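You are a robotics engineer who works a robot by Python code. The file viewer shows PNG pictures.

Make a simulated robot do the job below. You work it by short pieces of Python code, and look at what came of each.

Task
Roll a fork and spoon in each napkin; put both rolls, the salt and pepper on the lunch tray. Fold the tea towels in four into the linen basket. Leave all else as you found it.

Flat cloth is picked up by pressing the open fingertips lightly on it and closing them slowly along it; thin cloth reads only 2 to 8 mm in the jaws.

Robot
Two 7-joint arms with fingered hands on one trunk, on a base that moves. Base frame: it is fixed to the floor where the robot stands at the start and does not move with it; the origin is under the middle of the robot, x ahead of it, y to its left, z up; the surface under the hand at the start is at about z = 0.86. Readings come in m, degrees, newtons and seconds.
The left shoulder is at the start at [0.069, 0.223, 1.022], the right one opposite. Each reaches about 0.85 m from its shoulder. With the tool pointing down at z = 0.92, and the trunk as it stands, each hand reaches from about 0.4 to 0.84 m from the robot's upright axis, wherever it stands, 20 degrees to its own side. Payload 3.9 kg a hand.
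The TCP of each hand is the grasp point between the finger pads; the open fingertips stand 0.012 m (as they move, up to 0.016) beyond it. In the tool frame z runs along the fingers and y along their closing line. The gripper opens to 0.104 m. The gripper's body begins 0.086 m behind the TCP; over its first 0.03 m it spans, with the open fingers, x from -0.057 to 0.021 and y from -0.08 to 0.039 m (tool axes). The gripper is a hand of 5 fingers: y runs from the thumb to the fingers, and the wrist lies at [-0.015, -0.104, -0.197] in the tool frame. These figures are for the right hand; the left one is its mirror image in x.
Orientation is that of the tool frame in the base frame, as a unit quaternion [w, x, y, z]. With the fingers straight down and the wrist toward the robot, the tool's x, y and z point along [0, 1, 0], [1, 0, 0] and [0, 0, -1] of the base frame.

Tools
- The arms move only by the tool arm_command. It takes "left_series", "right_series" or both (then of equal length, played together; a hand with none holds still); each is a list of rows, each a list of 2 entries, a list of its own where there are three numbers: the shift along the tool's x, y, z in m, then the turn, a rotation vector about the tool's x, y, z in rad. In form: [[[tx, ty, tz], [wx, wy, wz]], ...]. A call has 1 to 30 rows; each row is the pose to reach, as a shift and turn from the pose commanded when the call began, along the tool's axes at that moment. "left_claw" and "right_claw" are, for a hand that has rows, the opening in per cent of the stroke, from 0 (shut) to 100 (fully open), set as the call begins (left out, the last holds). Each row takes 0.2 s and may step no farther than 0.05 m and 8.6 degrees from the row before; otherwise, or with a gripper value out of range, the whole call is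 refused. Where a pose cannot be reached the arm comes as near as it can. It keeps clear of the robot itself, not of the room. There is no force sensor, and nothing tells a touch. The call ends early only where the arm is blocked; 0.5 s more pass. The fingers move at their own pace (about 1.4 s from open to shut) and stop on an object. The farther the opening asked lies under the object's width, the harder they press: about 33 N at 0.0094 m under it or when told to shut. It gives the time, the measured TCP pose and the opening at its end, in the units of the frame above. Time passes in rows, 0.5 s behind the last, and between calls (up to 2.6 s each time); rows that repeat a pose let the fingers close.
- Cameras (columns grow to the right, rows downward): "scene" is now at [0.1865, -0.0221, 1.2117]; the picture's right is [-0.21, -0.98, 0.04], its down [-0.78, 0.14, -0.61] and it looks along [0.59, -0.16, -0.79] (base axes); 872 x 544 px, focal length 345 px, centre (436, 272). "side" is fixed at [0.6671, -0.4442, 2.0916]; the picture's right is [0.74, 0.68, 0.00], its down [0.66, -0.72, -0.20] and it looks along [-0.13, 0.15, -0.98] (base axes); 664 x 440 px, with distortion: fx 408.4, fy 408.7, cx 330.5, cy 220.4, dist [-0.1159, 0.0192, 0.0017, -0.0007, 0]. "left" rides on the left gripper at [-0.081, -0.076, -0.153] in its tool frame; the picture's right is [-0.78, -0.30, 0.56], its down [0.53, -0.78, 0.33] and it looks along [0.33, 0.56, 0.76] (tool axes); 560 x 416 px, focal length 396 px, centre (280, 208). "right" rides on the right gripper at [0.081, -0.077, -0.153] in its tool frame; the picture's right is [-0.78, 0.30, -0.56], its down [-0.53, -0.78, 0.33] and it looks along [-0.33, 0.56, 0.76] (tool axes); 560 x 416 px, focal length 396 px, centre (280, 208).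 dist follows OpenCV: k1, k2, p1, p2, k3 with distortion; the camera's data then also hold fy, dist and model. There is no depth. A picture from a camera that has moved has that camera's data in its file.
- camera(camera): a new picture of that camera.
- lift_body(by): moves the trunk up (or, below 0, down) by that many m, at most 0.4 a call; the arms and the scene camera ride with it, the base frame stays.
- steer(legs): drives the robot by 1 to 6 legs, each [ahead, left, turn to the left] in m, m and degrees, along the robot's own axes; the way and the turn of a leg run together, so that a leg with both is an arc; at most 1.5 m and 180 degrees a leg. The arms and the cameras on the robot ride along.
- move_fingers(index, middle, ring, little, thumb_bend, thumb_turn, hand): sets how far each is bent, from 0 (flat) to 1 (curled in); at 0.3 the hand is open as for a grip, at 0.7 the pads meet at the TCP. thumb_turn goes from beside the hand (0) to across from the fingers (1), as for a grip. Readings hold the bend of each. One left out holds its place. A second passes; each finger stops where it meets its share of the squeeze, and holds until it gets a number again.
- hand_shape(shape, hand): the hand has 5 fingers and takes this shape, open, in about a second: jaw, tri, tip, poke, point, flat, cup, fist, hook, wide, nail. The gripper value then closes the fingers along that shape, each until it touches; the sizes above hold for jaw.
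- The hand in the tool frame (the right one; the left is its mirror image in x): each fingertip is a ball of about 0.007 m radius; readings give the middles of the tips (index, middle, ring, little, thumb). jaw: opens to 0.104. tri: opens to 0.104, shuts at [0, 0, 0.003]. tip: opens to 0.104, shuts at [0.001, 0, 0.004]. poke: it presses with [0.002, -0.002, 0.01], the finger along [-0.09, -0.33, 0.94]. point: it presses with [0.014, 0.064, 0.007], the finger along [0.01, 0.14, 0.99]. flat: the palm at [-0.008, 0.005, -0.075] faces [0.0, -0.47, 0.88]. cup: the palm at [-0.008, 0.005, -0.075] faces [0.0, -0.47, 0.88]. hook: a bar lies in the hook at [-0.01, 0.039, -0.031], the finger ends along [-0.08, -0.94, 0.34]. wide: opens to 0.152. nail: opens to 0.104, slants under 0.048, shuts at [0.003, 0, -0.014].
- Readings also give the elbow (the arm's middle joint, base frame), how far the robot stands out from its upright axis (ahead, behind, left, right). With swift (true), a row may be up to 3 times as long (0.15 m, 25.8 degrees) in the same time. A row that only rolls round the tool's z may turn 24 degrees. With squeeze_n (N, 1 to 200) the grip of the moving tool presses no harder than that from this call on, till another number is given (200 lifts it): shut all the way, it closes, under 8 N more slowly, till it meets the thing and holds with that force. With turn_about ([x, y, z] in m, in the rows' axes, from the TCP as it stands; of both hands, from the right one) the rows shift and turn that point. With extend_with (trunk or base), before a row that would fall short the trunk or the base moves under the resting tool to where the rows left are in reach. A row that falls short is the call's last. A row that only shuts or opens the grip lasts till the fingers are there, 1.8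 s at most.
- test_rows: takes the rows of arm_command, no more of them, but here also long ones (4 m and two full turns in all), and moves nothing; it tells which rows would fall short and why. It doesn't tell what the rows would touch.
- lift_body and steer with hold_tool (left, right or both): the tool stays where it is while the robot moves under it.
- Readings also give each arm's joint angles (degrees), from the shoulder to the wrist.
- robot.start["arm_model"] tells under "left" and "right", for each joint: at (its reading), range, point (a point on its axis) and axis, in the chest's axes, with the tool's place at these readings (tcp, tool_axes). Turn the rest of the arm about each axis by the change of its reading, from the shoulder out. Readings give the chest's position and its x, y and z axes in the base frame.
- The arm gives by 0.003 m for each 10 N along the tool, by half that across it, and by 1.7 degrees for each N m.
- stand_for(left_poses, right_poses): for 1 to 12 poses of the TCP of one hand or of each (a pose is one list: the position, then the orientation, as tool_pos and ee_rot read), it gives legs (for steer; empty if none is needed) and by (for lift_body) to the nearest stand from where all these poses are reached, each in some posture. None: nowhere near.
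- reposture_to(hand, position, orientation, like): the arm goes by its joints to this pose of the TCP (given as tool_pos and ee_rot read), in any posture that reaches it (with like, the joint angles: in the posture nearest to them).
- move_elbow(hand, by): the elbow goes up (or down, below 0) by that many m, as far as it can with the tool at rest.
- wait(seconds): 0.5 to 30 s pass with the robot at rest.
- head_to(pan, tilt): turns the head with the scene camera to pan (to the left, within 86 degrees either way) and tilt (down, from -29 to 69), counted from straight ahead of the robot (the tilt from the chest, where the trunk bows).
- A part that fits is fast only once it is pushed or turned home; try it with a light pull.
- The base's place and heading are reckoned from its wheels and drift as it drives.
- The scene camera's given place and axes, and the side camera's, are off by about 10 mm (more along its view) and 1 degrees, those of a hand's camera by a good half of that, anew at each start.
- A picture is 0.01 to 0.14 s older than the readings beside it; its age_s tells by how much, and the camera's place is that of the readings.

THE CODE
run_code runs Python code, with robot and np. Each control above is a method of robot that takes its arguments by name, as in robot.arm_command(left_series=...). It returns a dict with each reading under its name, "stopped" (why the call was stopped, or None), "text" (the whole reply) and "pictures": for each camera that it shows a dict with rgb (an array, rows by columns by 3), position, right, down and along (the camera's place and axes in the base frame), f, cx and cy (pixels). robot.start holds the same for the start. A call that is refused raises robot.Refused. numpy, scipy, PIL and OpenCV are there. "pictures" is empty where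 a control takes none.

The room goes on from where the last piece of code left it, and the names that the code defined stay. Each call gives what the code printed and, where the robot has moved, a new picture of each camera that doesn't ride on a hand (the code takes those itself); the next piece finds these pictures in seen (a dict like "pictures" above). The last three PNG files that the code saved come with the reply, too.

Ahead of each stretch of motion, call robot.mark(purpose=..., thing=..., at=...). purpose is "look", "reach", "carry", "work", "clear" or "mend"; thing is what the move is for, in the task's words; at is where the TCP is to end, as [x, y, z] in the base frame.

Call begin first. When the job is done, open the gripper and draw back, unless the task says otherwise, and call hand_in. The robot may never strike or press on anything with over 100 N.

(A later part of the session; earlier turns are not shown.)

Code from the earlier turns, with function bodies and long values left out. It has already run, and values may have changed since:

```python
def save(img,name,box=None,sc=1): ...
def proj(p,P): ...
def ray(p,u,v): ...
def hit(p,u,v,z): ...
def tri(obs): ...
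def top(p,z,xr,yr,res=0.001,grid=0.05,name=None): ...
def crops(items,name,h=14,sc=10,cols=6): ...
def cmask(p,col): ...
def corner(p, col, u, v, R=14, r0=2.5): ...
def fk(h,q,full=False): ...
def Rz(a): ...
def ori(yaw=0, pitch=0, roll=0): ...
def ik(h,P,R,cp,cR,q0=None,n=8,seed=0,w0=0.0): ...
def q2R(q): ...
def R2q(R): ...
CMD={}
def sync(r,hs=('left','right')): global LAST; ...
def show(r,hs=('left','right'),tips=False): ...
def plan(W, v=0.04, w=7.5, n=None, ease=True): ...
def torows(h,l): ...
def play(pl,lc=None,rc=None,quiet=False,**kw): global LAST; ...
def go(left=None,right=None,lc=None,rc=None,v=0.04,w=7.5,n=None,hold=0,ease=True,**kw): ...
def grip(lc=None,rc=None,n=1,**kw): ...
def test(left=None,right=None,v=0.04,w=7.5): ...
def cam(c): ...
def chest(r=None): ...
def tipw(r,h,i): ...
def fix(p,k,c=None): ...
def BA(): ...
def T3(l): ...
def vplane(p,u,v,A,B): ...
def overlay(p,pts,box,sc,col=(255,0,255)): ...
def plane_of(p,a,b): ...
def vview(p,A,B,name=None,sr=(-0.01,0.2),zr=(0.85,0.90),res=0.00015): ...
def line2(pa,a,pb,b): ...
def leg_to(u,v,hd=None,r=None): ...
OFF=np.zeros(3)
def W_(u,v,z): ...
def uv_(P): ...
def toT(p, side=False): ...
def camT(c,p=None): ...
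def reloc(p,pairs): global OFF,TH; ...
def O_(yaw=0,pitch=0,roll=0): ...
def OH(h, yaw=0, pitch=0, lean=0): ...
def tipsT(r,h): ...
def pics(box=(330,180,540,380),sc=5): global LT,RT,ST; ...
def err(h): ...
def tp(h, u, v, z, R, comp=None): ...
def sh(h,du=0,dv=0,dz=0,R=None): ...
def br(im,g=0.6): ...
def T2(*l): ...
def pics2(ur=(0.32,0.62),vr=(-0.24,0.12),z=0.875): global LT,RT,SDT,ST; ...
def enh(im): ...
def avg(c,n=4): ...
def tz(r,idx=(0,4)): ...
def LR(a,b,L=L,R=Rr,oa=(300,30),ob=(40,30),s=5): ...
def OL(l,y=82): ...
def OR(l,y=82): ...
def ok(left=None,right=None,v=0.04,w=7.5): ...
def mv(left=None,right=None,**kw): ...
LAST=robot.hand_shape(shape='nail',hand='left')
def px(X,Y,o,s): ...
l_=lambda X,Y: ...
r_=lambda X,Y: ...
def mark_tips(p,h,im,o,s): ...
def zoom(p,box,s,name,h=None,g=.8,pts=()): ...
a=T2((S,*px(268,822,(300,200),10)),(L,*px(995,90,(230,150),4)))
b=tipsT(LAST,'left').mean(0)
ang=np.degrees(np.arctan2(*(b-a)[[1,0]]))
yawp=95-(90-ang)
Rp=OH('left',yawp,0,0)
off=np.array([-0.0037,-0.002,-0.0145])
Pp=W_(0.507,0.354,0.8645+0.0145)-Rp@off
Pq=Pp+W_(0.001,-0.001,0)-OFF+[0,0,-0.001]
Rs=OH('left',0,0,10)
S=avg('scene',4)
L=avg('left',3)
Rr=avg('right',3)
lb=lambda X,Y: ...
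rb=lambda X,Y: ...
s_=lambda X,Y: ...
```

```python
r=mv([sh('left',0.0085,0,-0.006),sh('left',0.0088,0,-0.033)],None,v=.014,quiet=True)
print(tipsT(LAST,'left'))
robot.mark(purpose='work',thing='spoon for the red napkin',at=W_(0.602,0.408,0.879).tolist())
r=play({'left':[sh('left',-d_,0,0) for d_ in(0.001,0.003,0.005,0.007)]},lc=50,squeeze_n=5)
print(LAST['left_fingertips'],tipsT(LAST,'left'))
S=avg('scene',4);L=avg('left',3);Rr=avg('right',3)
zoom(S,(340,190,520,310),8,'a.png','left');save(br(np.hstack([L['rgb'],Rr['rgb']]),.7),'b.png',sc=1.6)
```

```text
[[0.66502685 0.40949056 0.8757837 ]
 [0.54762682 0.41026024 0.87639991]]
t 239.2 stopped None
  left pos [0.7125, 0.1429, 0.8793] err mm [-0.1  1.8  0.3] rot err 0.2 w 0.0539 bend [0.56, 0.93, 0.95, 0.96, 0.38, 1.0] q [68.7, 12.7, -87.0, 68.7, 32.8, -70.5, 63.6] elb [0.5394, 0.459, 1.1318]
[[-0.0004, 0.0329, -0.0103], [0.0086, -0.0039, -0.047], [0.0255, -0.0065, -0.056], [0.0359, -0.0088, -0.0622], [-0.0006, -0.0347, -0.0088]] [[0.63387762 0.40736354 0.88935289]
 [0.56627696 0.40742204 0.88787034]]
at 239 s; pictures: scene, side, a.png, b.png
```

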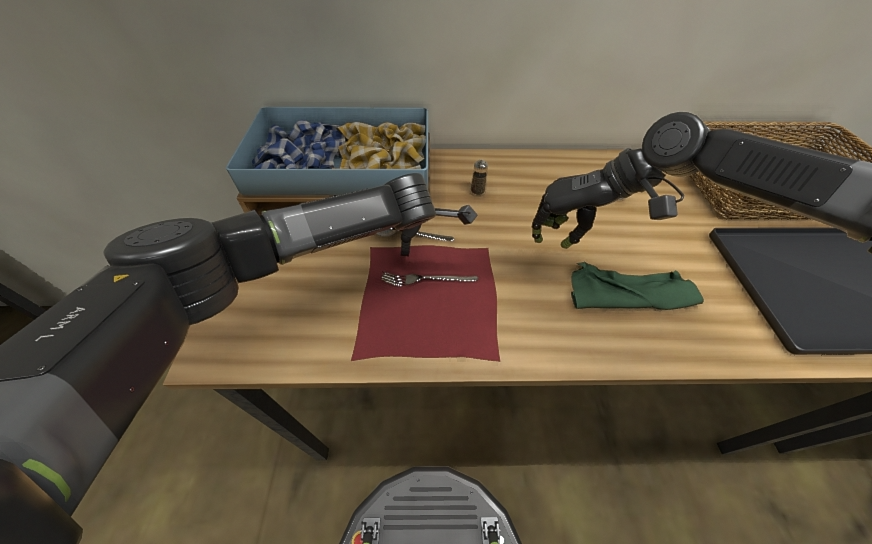

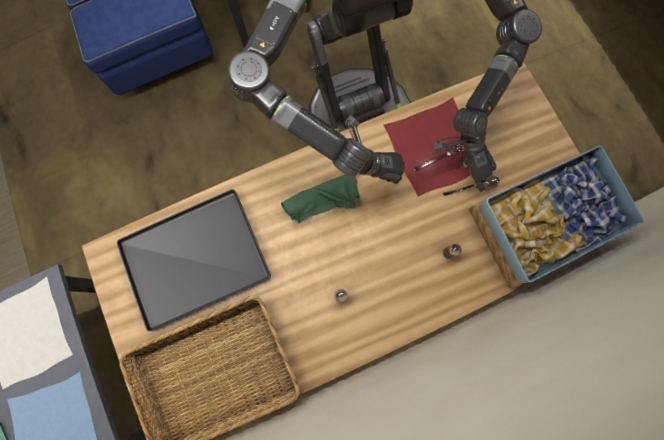

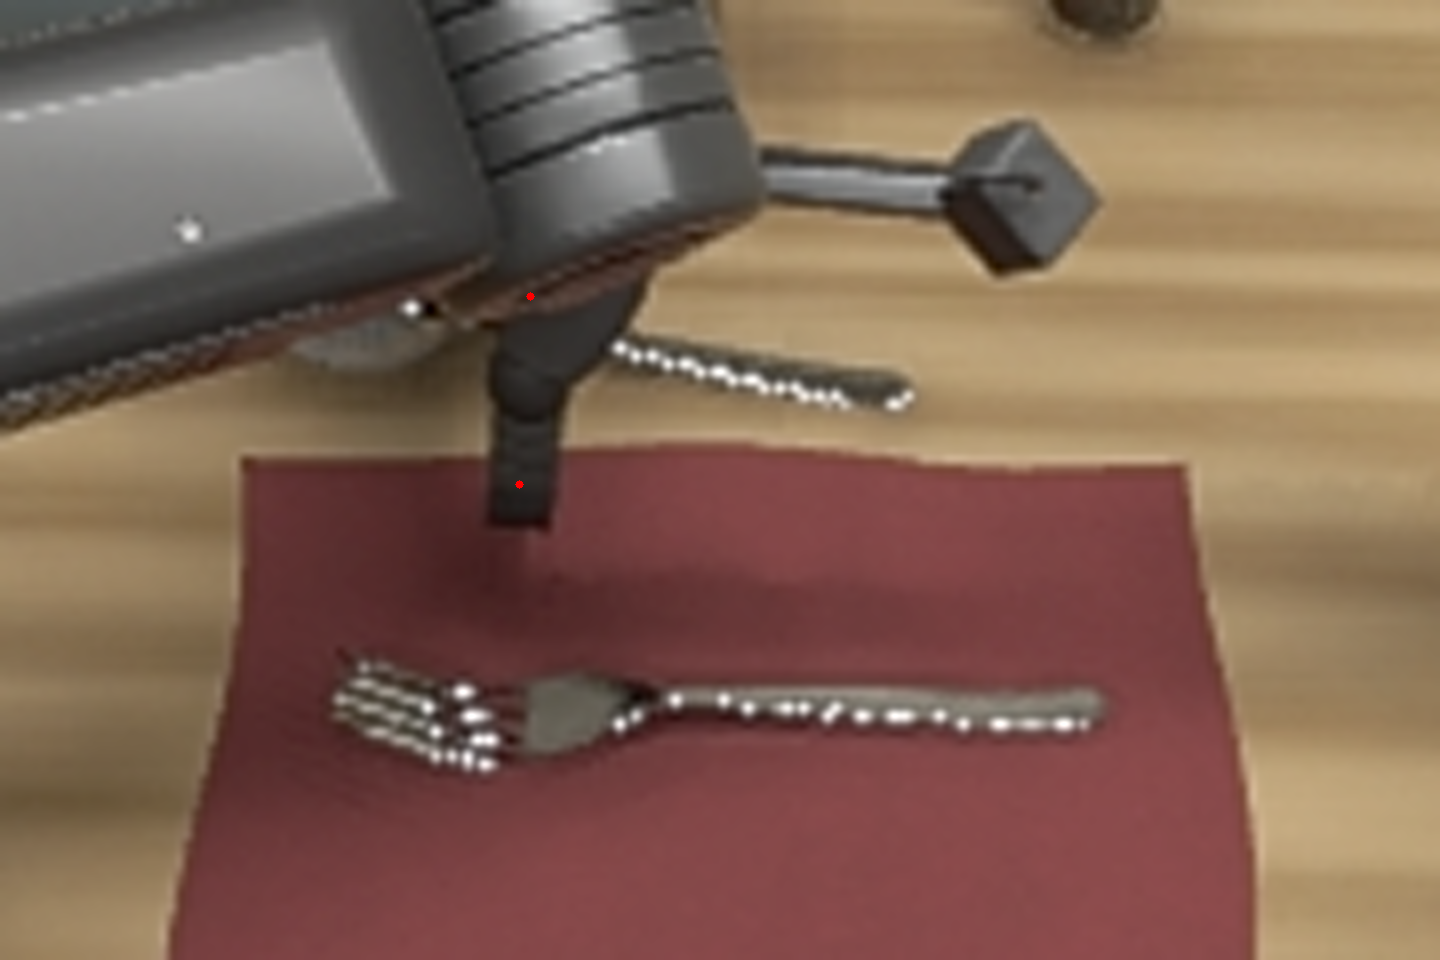

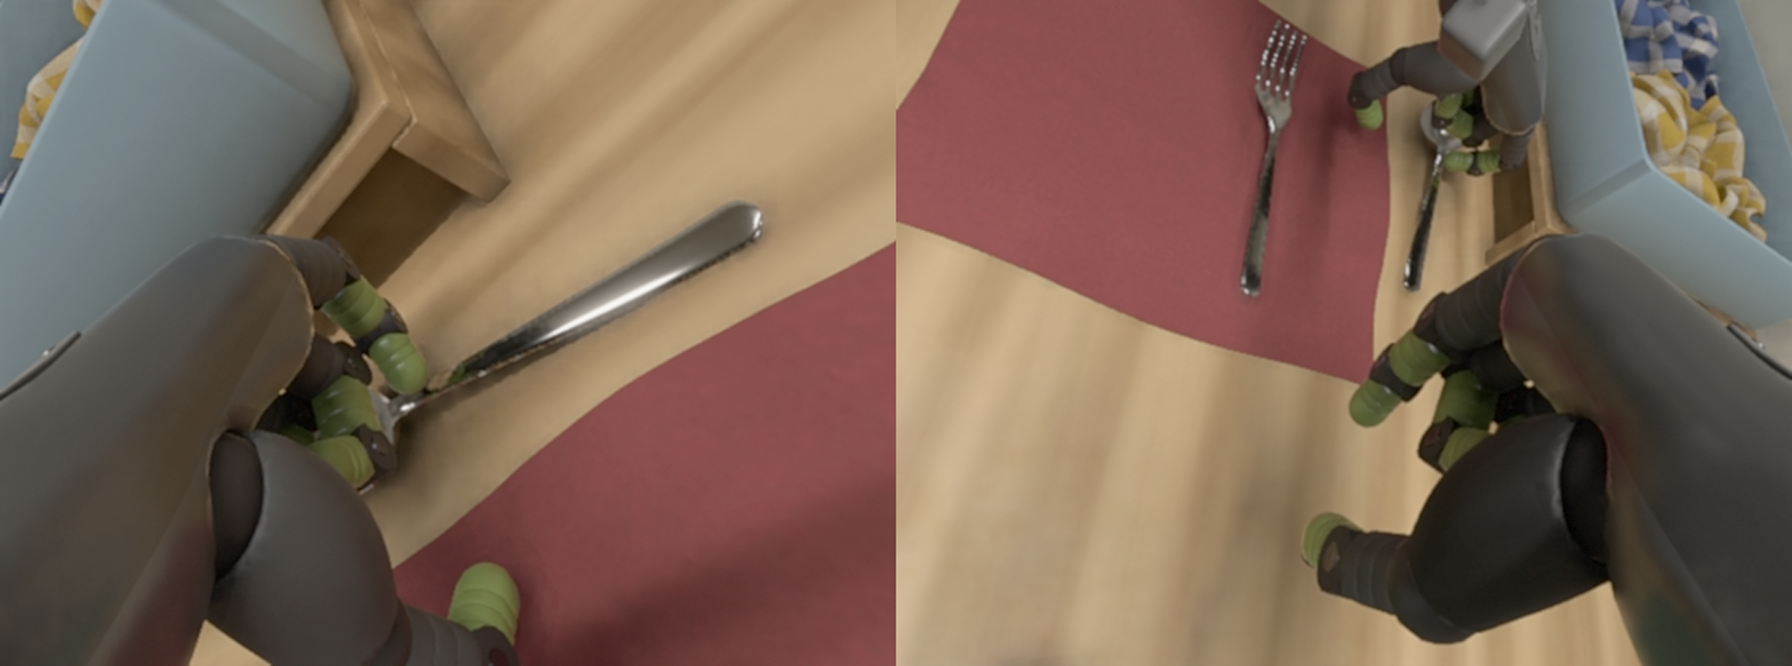

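```python
lb=lambda X,Y:(L,*px(X,Y,(0,0),1.6)); rb=lambda X,Y:(Rr,*px(X-896,Y,(0,0),1.6)); s_=lambda X,Y:(S,*px(X,Y,(340,190),8))
print('end');se=T2(lb(760,213),s_(912,393),rb(1410,290))
print('neck');sn=T2(lb(405,405),rb(1444,147))
for z in(0.875,0.878,0.881): print(hit(*lb(445,383),z))
def onv(p,X,Y,v):
    d=ray(p,X,Y);d=d[1] if isinstance(d,tuple) else d
    return p['position']+d*(v-p['position'][1])/d[1]
print(onv(*rb(1457,162),0.405),onv(*rb(1523,160),0.40),onv(*rb(1540,125),0.395))
zoom(Rr,(270,20,430,190),6,'a.png','left');zoom(L,(190,130,490,310),4,'b.png','left')
```

```text
end
[0.6181 0.3033 0.8668] [[5.0, -2.2], [-0.8, 0.2], [0.8, -0.1]]
neck
[0.6252 0.4113 0.8921] [[0.0, 0.1], [0.1, 0.0]]
[0.634361   0.40660773 0.875     ]
[0.63221297 0.40452483 0.878     ]
[0.63006493 0.40244192 0.881     ]
[0.63769079 0.405      0.89156068] [0.66790999 0.4        0.92415942] [0.6485817  0.395      0.95502487]
at 239 s; pictures: a.png, b.png
```

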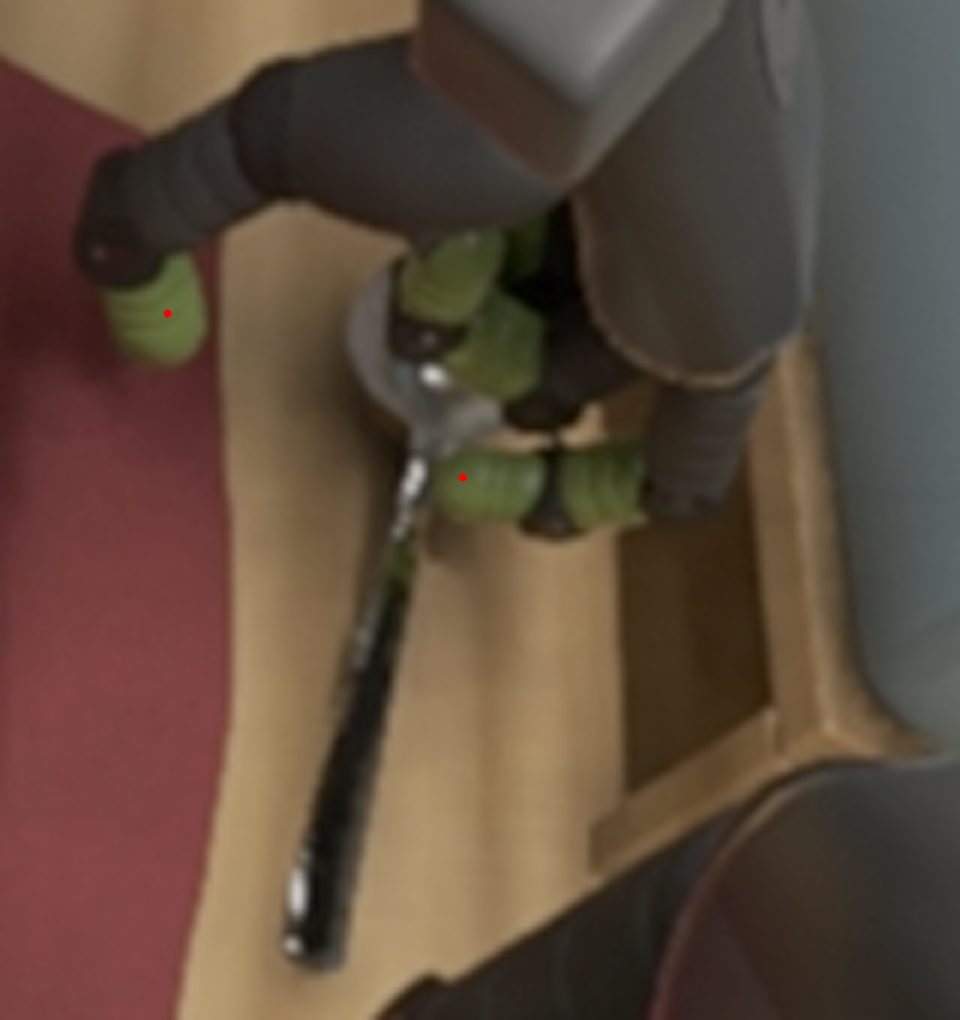

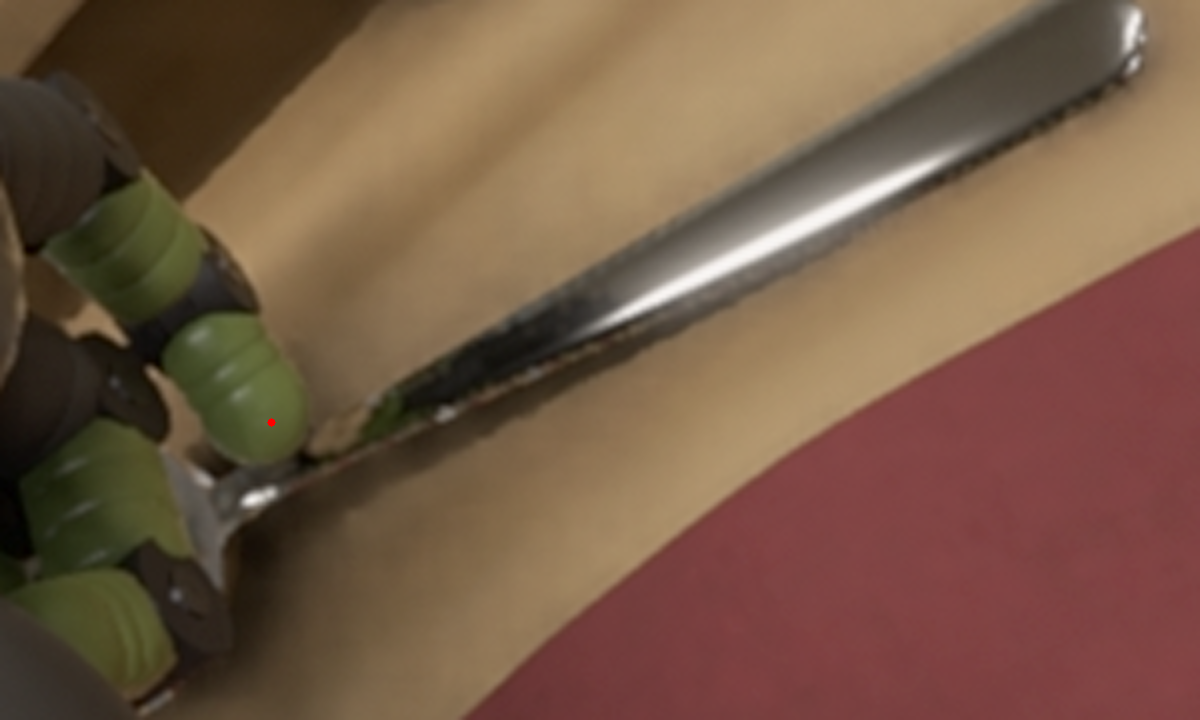

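```python
robot.mark(purpose='reach',thing='spoon for the red napkin',at=W_(0.629,0.408,0.866).tolist())
Rs=OH('left',7.5,2,10)
off=np.array([-0.0025,0,-0.014])
Gs=W_(0.6295,0.407,0.8800)-Rs@off
r=mv([(Gs+[0,0,0.014]+W_(-0.008,0,0)-OFF,Rs),(Gs+[0,0,0.011],Rs),(Gs,Rs)],None,lc=19,v=.007)
print(LAST['left_fingertips'],tipsT(LAST,'left'))
L=avg('left',3);Rr=avg('right',3)
zoom(Rr,(270,20,430,190),6,'a.png','left');zoom(L,(190,160,490,360),4,'b.png','left')
```

```text
t 241.1 stopped None
  left pos [0.7402, 0.1331, 0.8665] err mm [-0.4 -0.1 -0.2] rot err 0.1 w 0.0202 bend [0.72, 0.93, 0.95, 0.96, 0.5, 1.0] q [68.1, 12.2, -87.0, 62.2, 33.0, -59.8, 55.1] elb [0.5389, 0.4578, 1.1269]
[[-0.0037, 0.017, -0.0134], [0.0086, -0.0039, -0.047], [0.024, -0.0065, -0.0559], [0.037, -0.0089, -0.0616], [-0.0015, -0.0177, -0.0151]] [[0.64589638 0.40344301 0.87967768]
 [0.61168113 0.40981135 0.88043977]]
at 241 s; pictures: scene, side, a.png, b.png
```

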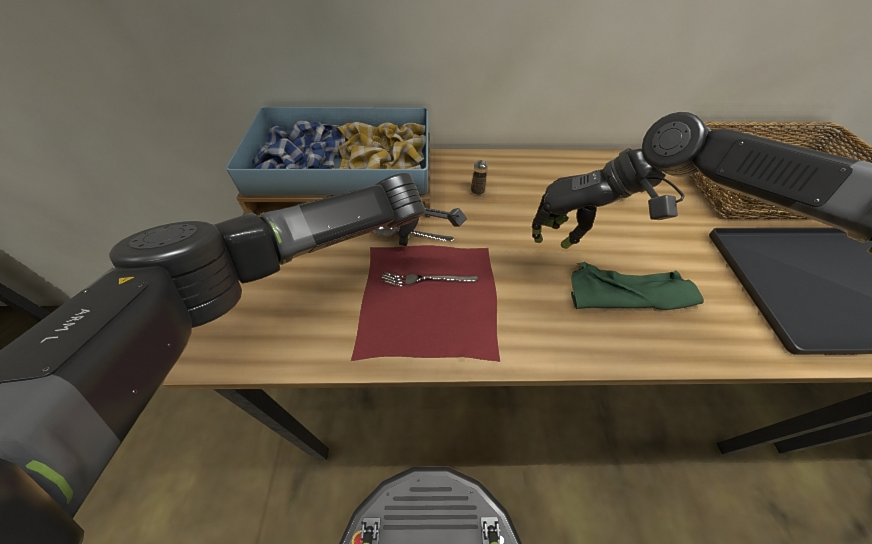

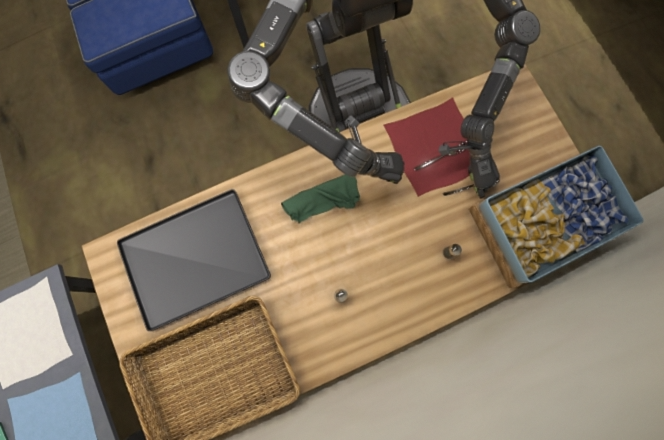

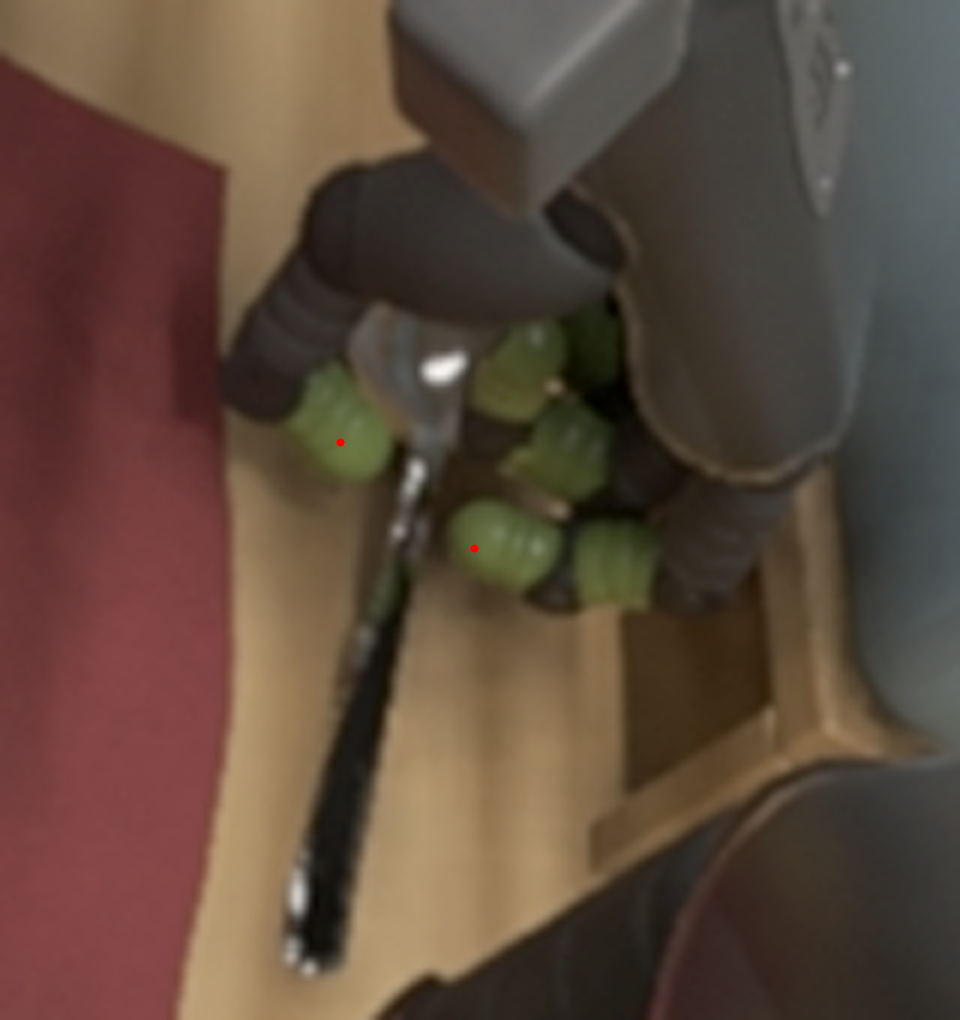

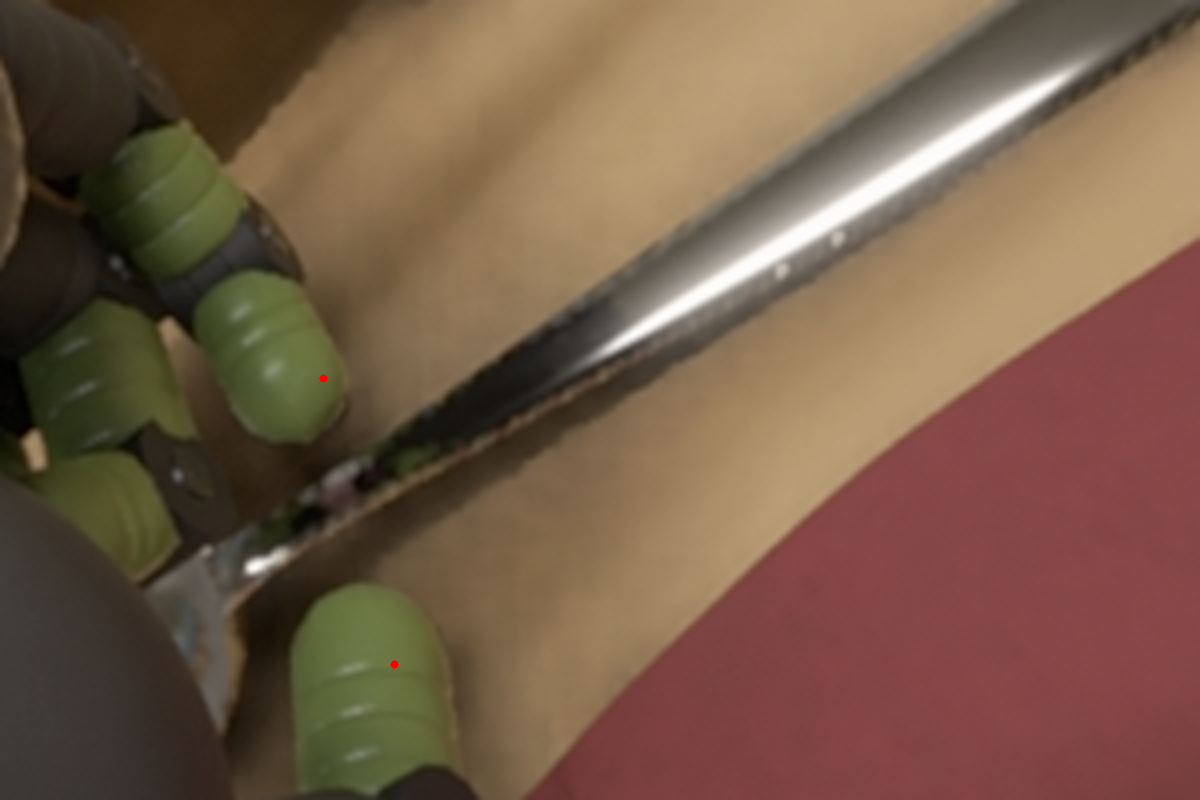

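```python
print(LAST['time'],uv_(CMD['left'][0]))
r=grip(lc=0,squeeze_n=5);print(LAST['left_fingertips'])
robot.mark(purpose='carry',thing='spoon for the red napkin',at=W_(0.507,0.365,0.876).tolist())
r=play({'left':[sh('left',-d_,0,z) for d_,z in((0.001,.006),(0.004,.014),(0.009,.022),(0.016,.030))]});print(LAST['left_fingertips'])
S=avg('scene',4);L=avg('left',3);Rr=avg('right',3)
zoom(S,(340,190,520,310),8,'a.png','left');save(br(np.hstack([L['rgb'],Rr['rgb']]),.7),'b.png',sc=1.6)
```

```text
241.1 [0.63060071 0.41179041 0.86665495]
t 242.6 stopped None
  left pos [0.7405, 0.1335, 0.8662] err mm [-0.1  0.3 -0.5] rot err 0.1 w 0.0007 bend [0.76, 0.94, 0.96, 0.98, 0.5, 1.0] q [68.0, 12.2, -87.0, 62.2, 33.0, -59.7, 55.1] elb [0.5389, 0.4578, 1.1269]
[[-0.0046, 0.0049, -0.0142], [0.0091, -0.0043, -0.0495], [0.0253, -0.0073, -0.0572], [0.0363, -0.0074, -0.0642], [-0.003, -0.0104, -0.0141]]
t 243.9 stopped None
  left pos [0.7246, 0.1407, 0.8956] err mm [-1.3  1.1 -1.1] rot err 0.2 w 0.0 bend [0.76, 1.0, 1.0, 1.0, 0.5, 1.0] q [70.3, 15.6, -87.3, 71.3, 33.8, -65.2, 57.6] elb [0.5449, 0.4742, 1.1394]
[[-0.0046, 0.0044, -0.0136], [0.0088, -0.0028, -0.0569], [0.0247, -0.0053, -0.0639], [0.0371, -0.0054, -0.0694], [-0.003, -0.0104, -0.0141]]
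at 244 s; pictures: scene, side, a.png, b.png
```

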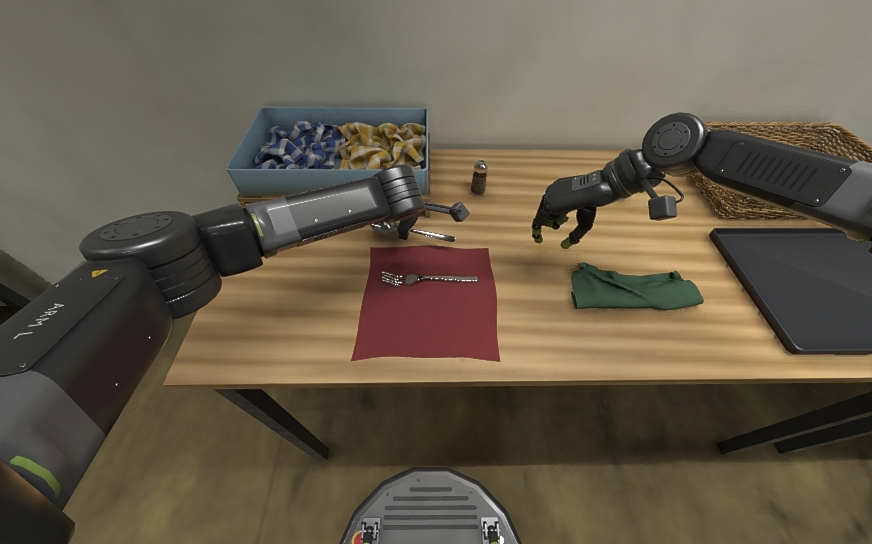

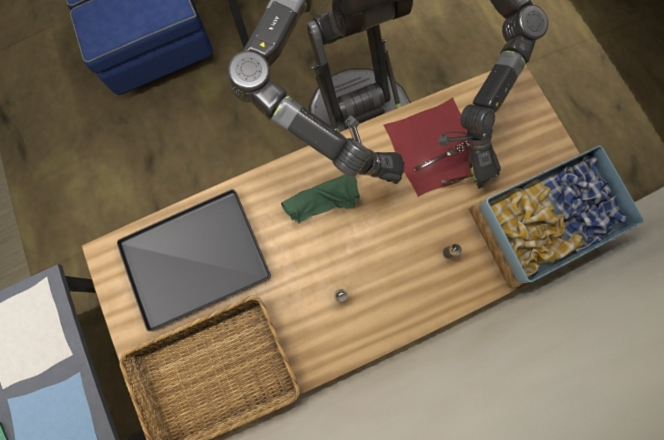

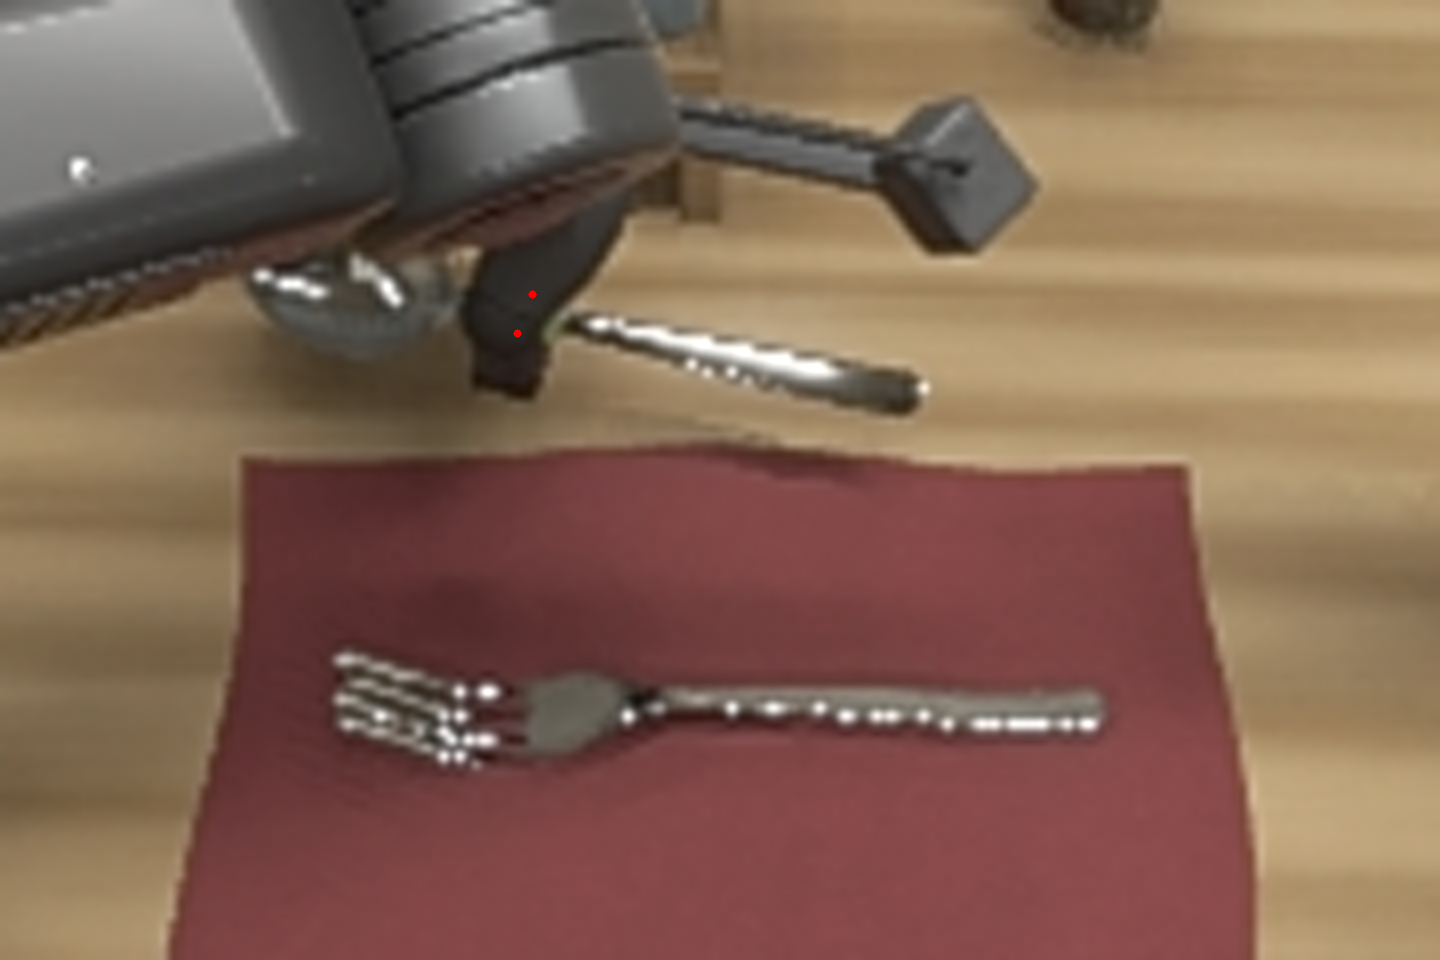

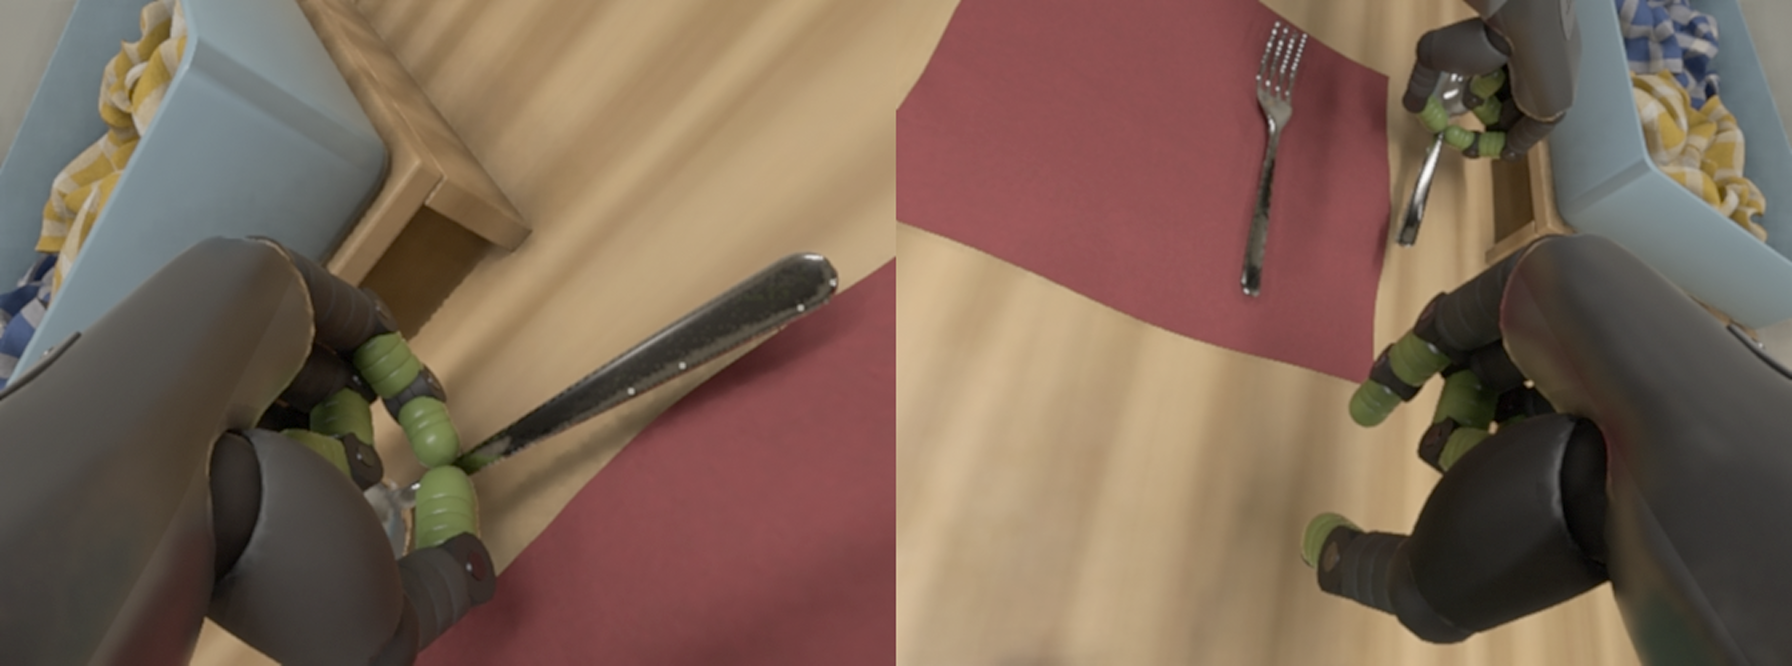

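```python
lb=lambda X,Y:(L,*px(X,Y,(0,0),1.6)); rb=lambda X,Y:(Rr,*px(X-896,Y,(0,0),1.6)); s_=lambda X,Y:(S,*px(X,Y,(340,190),8))
a=T2(s_(925,397),rb(1405,246),lb(835,268));a2=T2(s_(925,397),rb(1405,246))
b=tipsT(LAST,'left').mean(0)+[0.002,0,0];ang=np.degrees(np.arctan2(*(b-a2)[[1,0]]));print(b,ang,np.linalg.norm(b-a2),b[2]-a2[2])
yawp=7.5-(91.8-ang);print(yawp)
Rp=OH('left',yawp,2,10);off=np.array([-0.0038,-0.001,-0.014])
Pp=W_(0.506,0.3635,0.889)-Rp@off
r=mv([(W_(0.56,0.39,0.908),OH('left',2,2,10)),(Pp+[0,0,.018],Rp)],None,v=.02,w=6)
print(tipsT(LAST,'left'))
S=avg('scene',4);L=avg('left',3);Rr=avg('right',3)
zoom(S,(340,220,520,340),8,'a.png','left');save(br(np.hstack([L['rgb'],Rr['rgb']]),.7),'b.png',sc=1.6)
```

```text
[0.5856 0.3044 0.9001] [[-1.4, 0.3], [-0.2, -0.3], [7.0, -8.9]]
[0.5838 0.3016 0.9028] [[0.0, 0.0], [0.0, -0.0]]
[0.61069536 0.40669729 0.90845889] 75.62576160896549 0.10865999702701692 0.0056119320710980025
-8.674238391034507
t 245.7 stopped None
  left pos [0.6106, 0.144, 0.8929] err mm [ 0.6  0.3 -1. ] rot err 0.3 w 0.0 bend [0.76, 1.0, 1.0, 1.0, 0.5, 1.0] q [65.6, 12.0, -88.1, 88.6, 26.1, -92.1, 83.3] elb [0.5336, 0.4606, 1.1149]
[[0.51163682 0.36399775 0.9058528 ]
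 [0.49611088 0.36460642 0.90709555]]
at 246 s; pictures: scene, side, a.png, b.png
```

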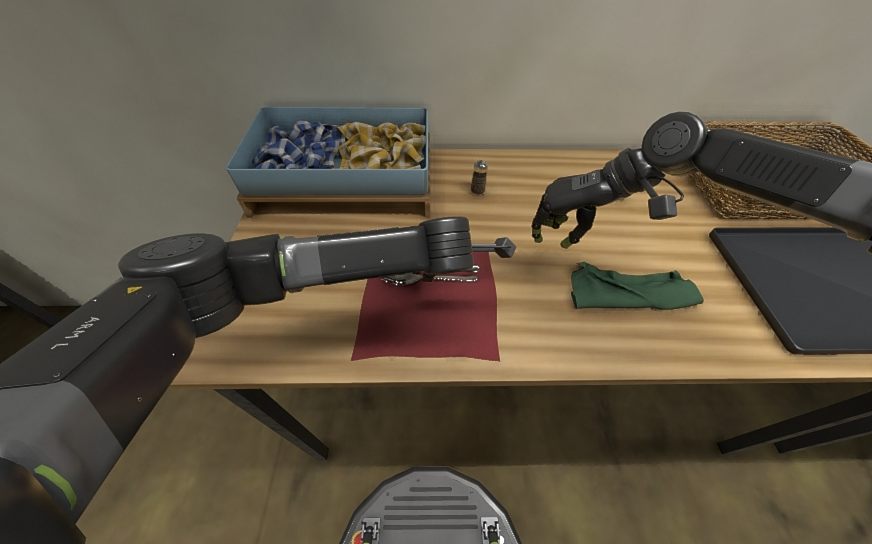

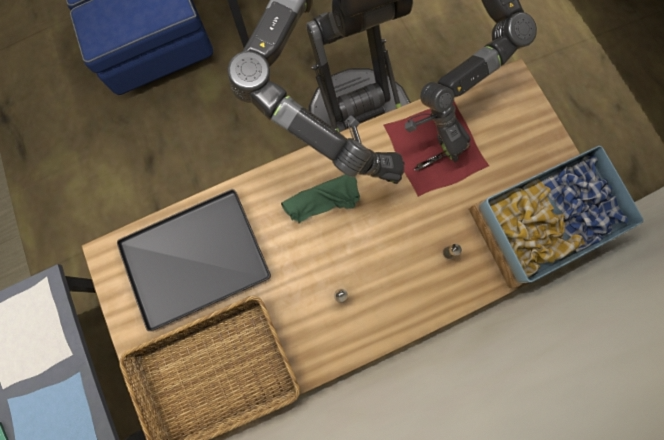

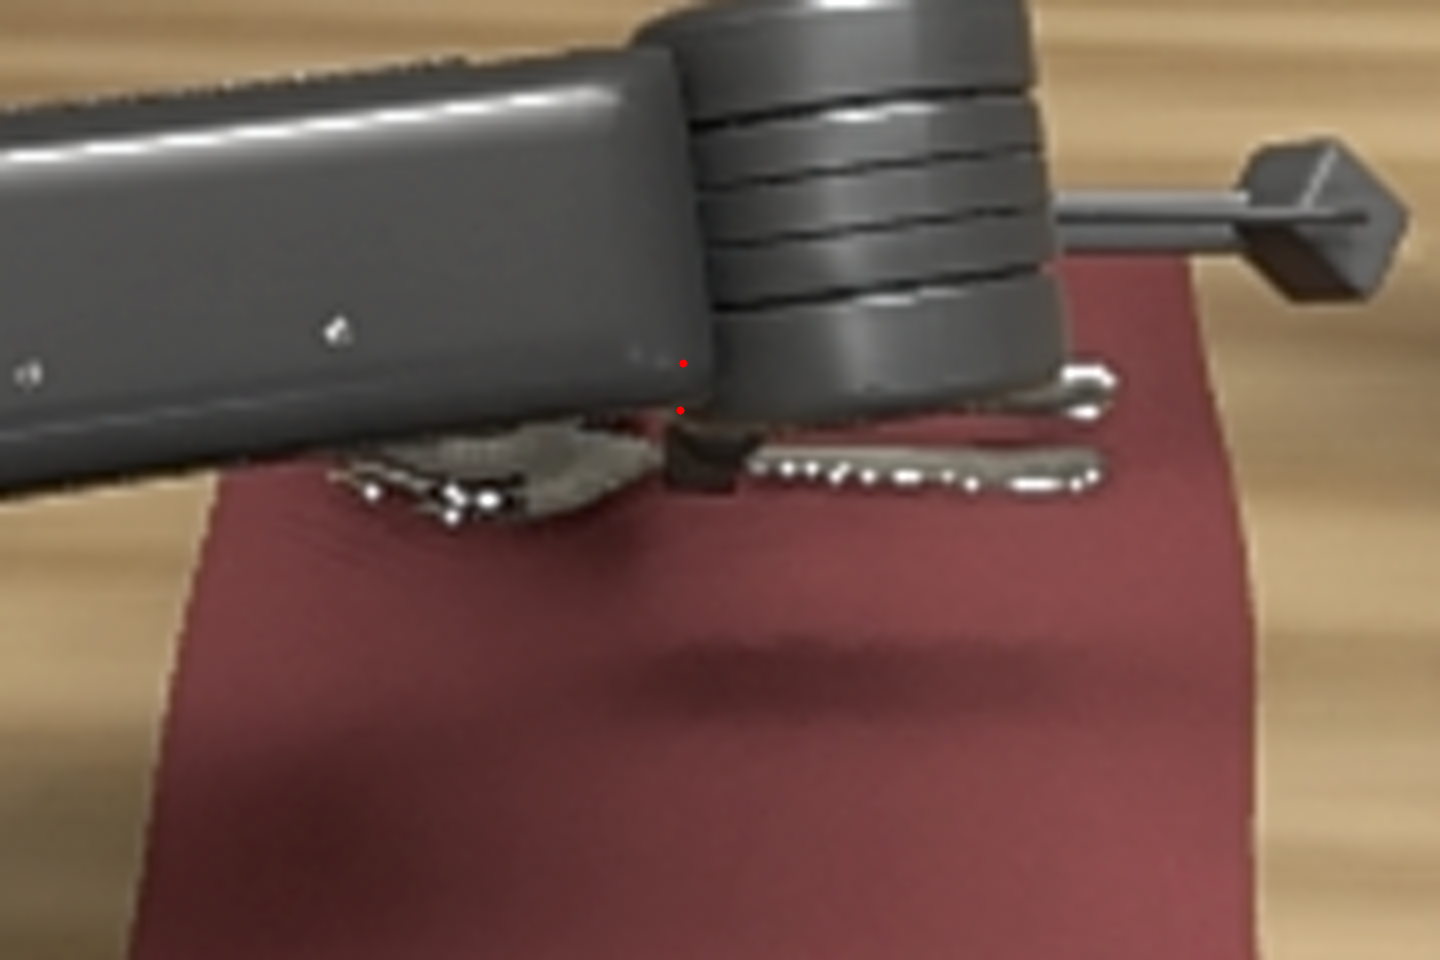

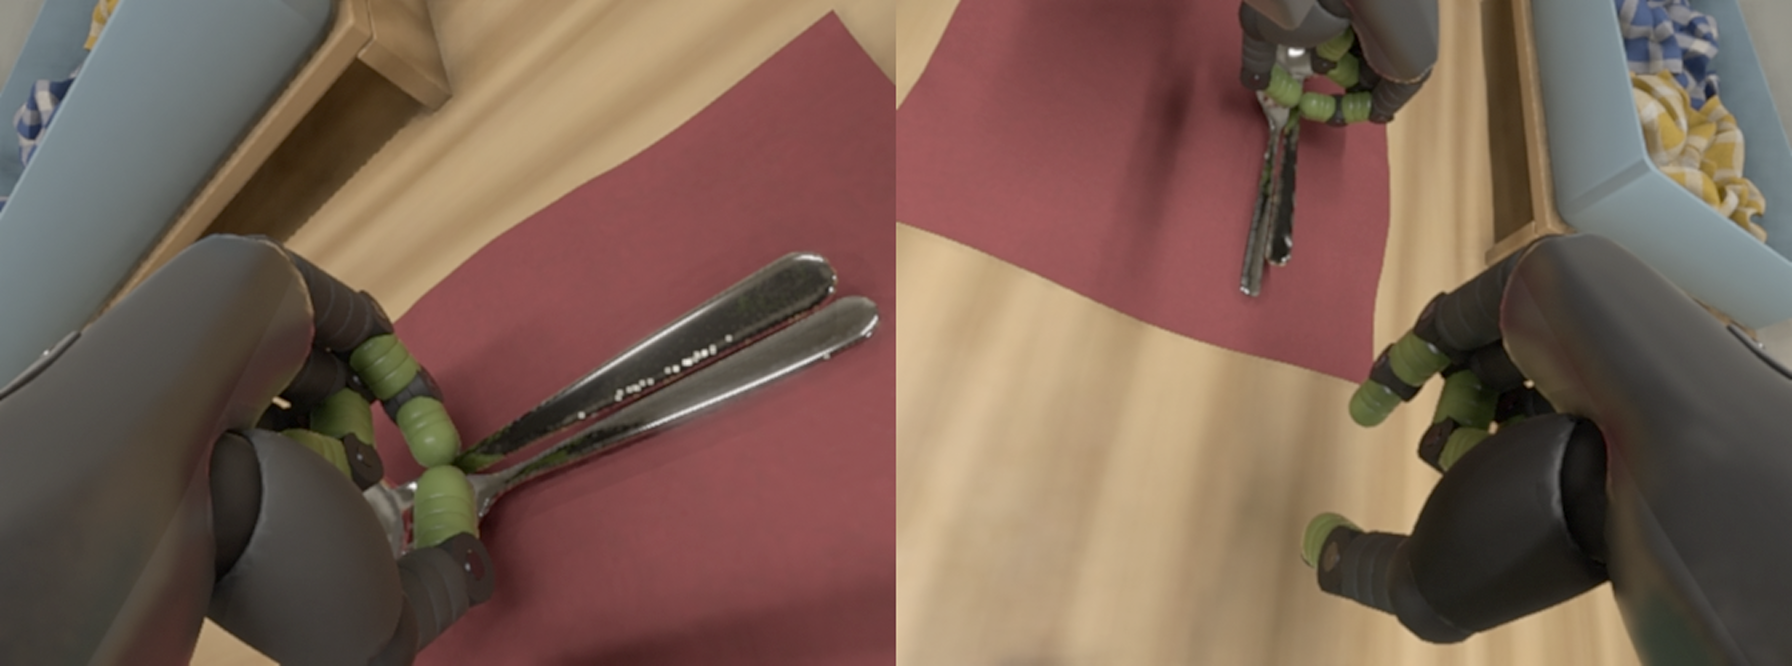

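```python
lb=lambda X,Y:(L,*px(X,Y,(0,0),1.6)); rb=lambda X,Y:(Rr,*px(X-896,Y,(0,0),1.6)); s_=lambda X,Y:(S,*px(X,Y,(340,220),8))
a2=T2(s_(1115,393),rb(1278,266))
Rq=OH('left',yawp,2,13)
Pq=W_(0.5065,0.3635,0.8875)-Rq@off
r=mv([(Pq,Rq)],None,v=0.008)
robot.mark(purpose='clear',thing='spoon for the red napkin',at=W_(0.53,0.42,0.93).tolist())
r=grip(lc=22,quiet=True)
r=go([(Pq+[0,0,.03],Rq)],None,v=.015,quiet=True)
robot.mark(purpose='reach',thing='red napkin',at=W_(0.586,0.452,0.89).tolist())
r=mv([(W_(0.53,0.42,0.935),OH('left',35,1,6)),(W_(0.57,0.455,0.925),OH('left',88,1.2,0))],[(W_(0.53,0.19,0.965),OH('right',80,1.2,0)),(W_(0.57,0.255,0.925),OH('right',88,1.2,0))],rc=40,v=.03)
LAST=robot.hand_shape(shape='tip',hand='left')
pics2((0.40,0.66),(0.18,0.54),0.864)
```

```text
[0.5085 0.2579 0.8983] [[-0.0, -0.1], [-0.3, 0.1]]
t 246.8 stopped None
  left pos [0.6095, 0.1461, 0.8734] err mm [-1.1  1.9 -1.4] rot err 0.1 w 0.0 bend [0.76, 1.0, 1.0, 1.0, 0.5, 1.0] q [64.6, 9.7, -89.7, 84.5, 25.2, -92.1, 82.2] elb [0.5269, 0.445, 1.1099]
t 253.5 stopped None
  left pos [0.7012, 0.1975, 0.9239] err mm [-0.8  0.6 -1.1] rot err 0.2 w 0.0224 bend [0.72, 0.93, 0.95, 0.96, 0.5, 1.0] q [71.8, 24.7, -77.4, 55.4, 108.5, -66.0, -67.3] elb [0.5563, 0.5219, 1.1573]
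  right pos [0.6248, 0.0148, 0.9267] err mm [1.8 1.7 1.7] rot err 0.1 w 0.0394 bend [0.54, 0.93, 0.95, 0.96, 0.54, 1.0] q [79.8, 24.4, -95.0, 54.5, 124.7, -59.6, -71.7] elb [0.2944, -0.1069, 1.1914]
at 255 s; pictures: scene, side, a.png, b.png
```

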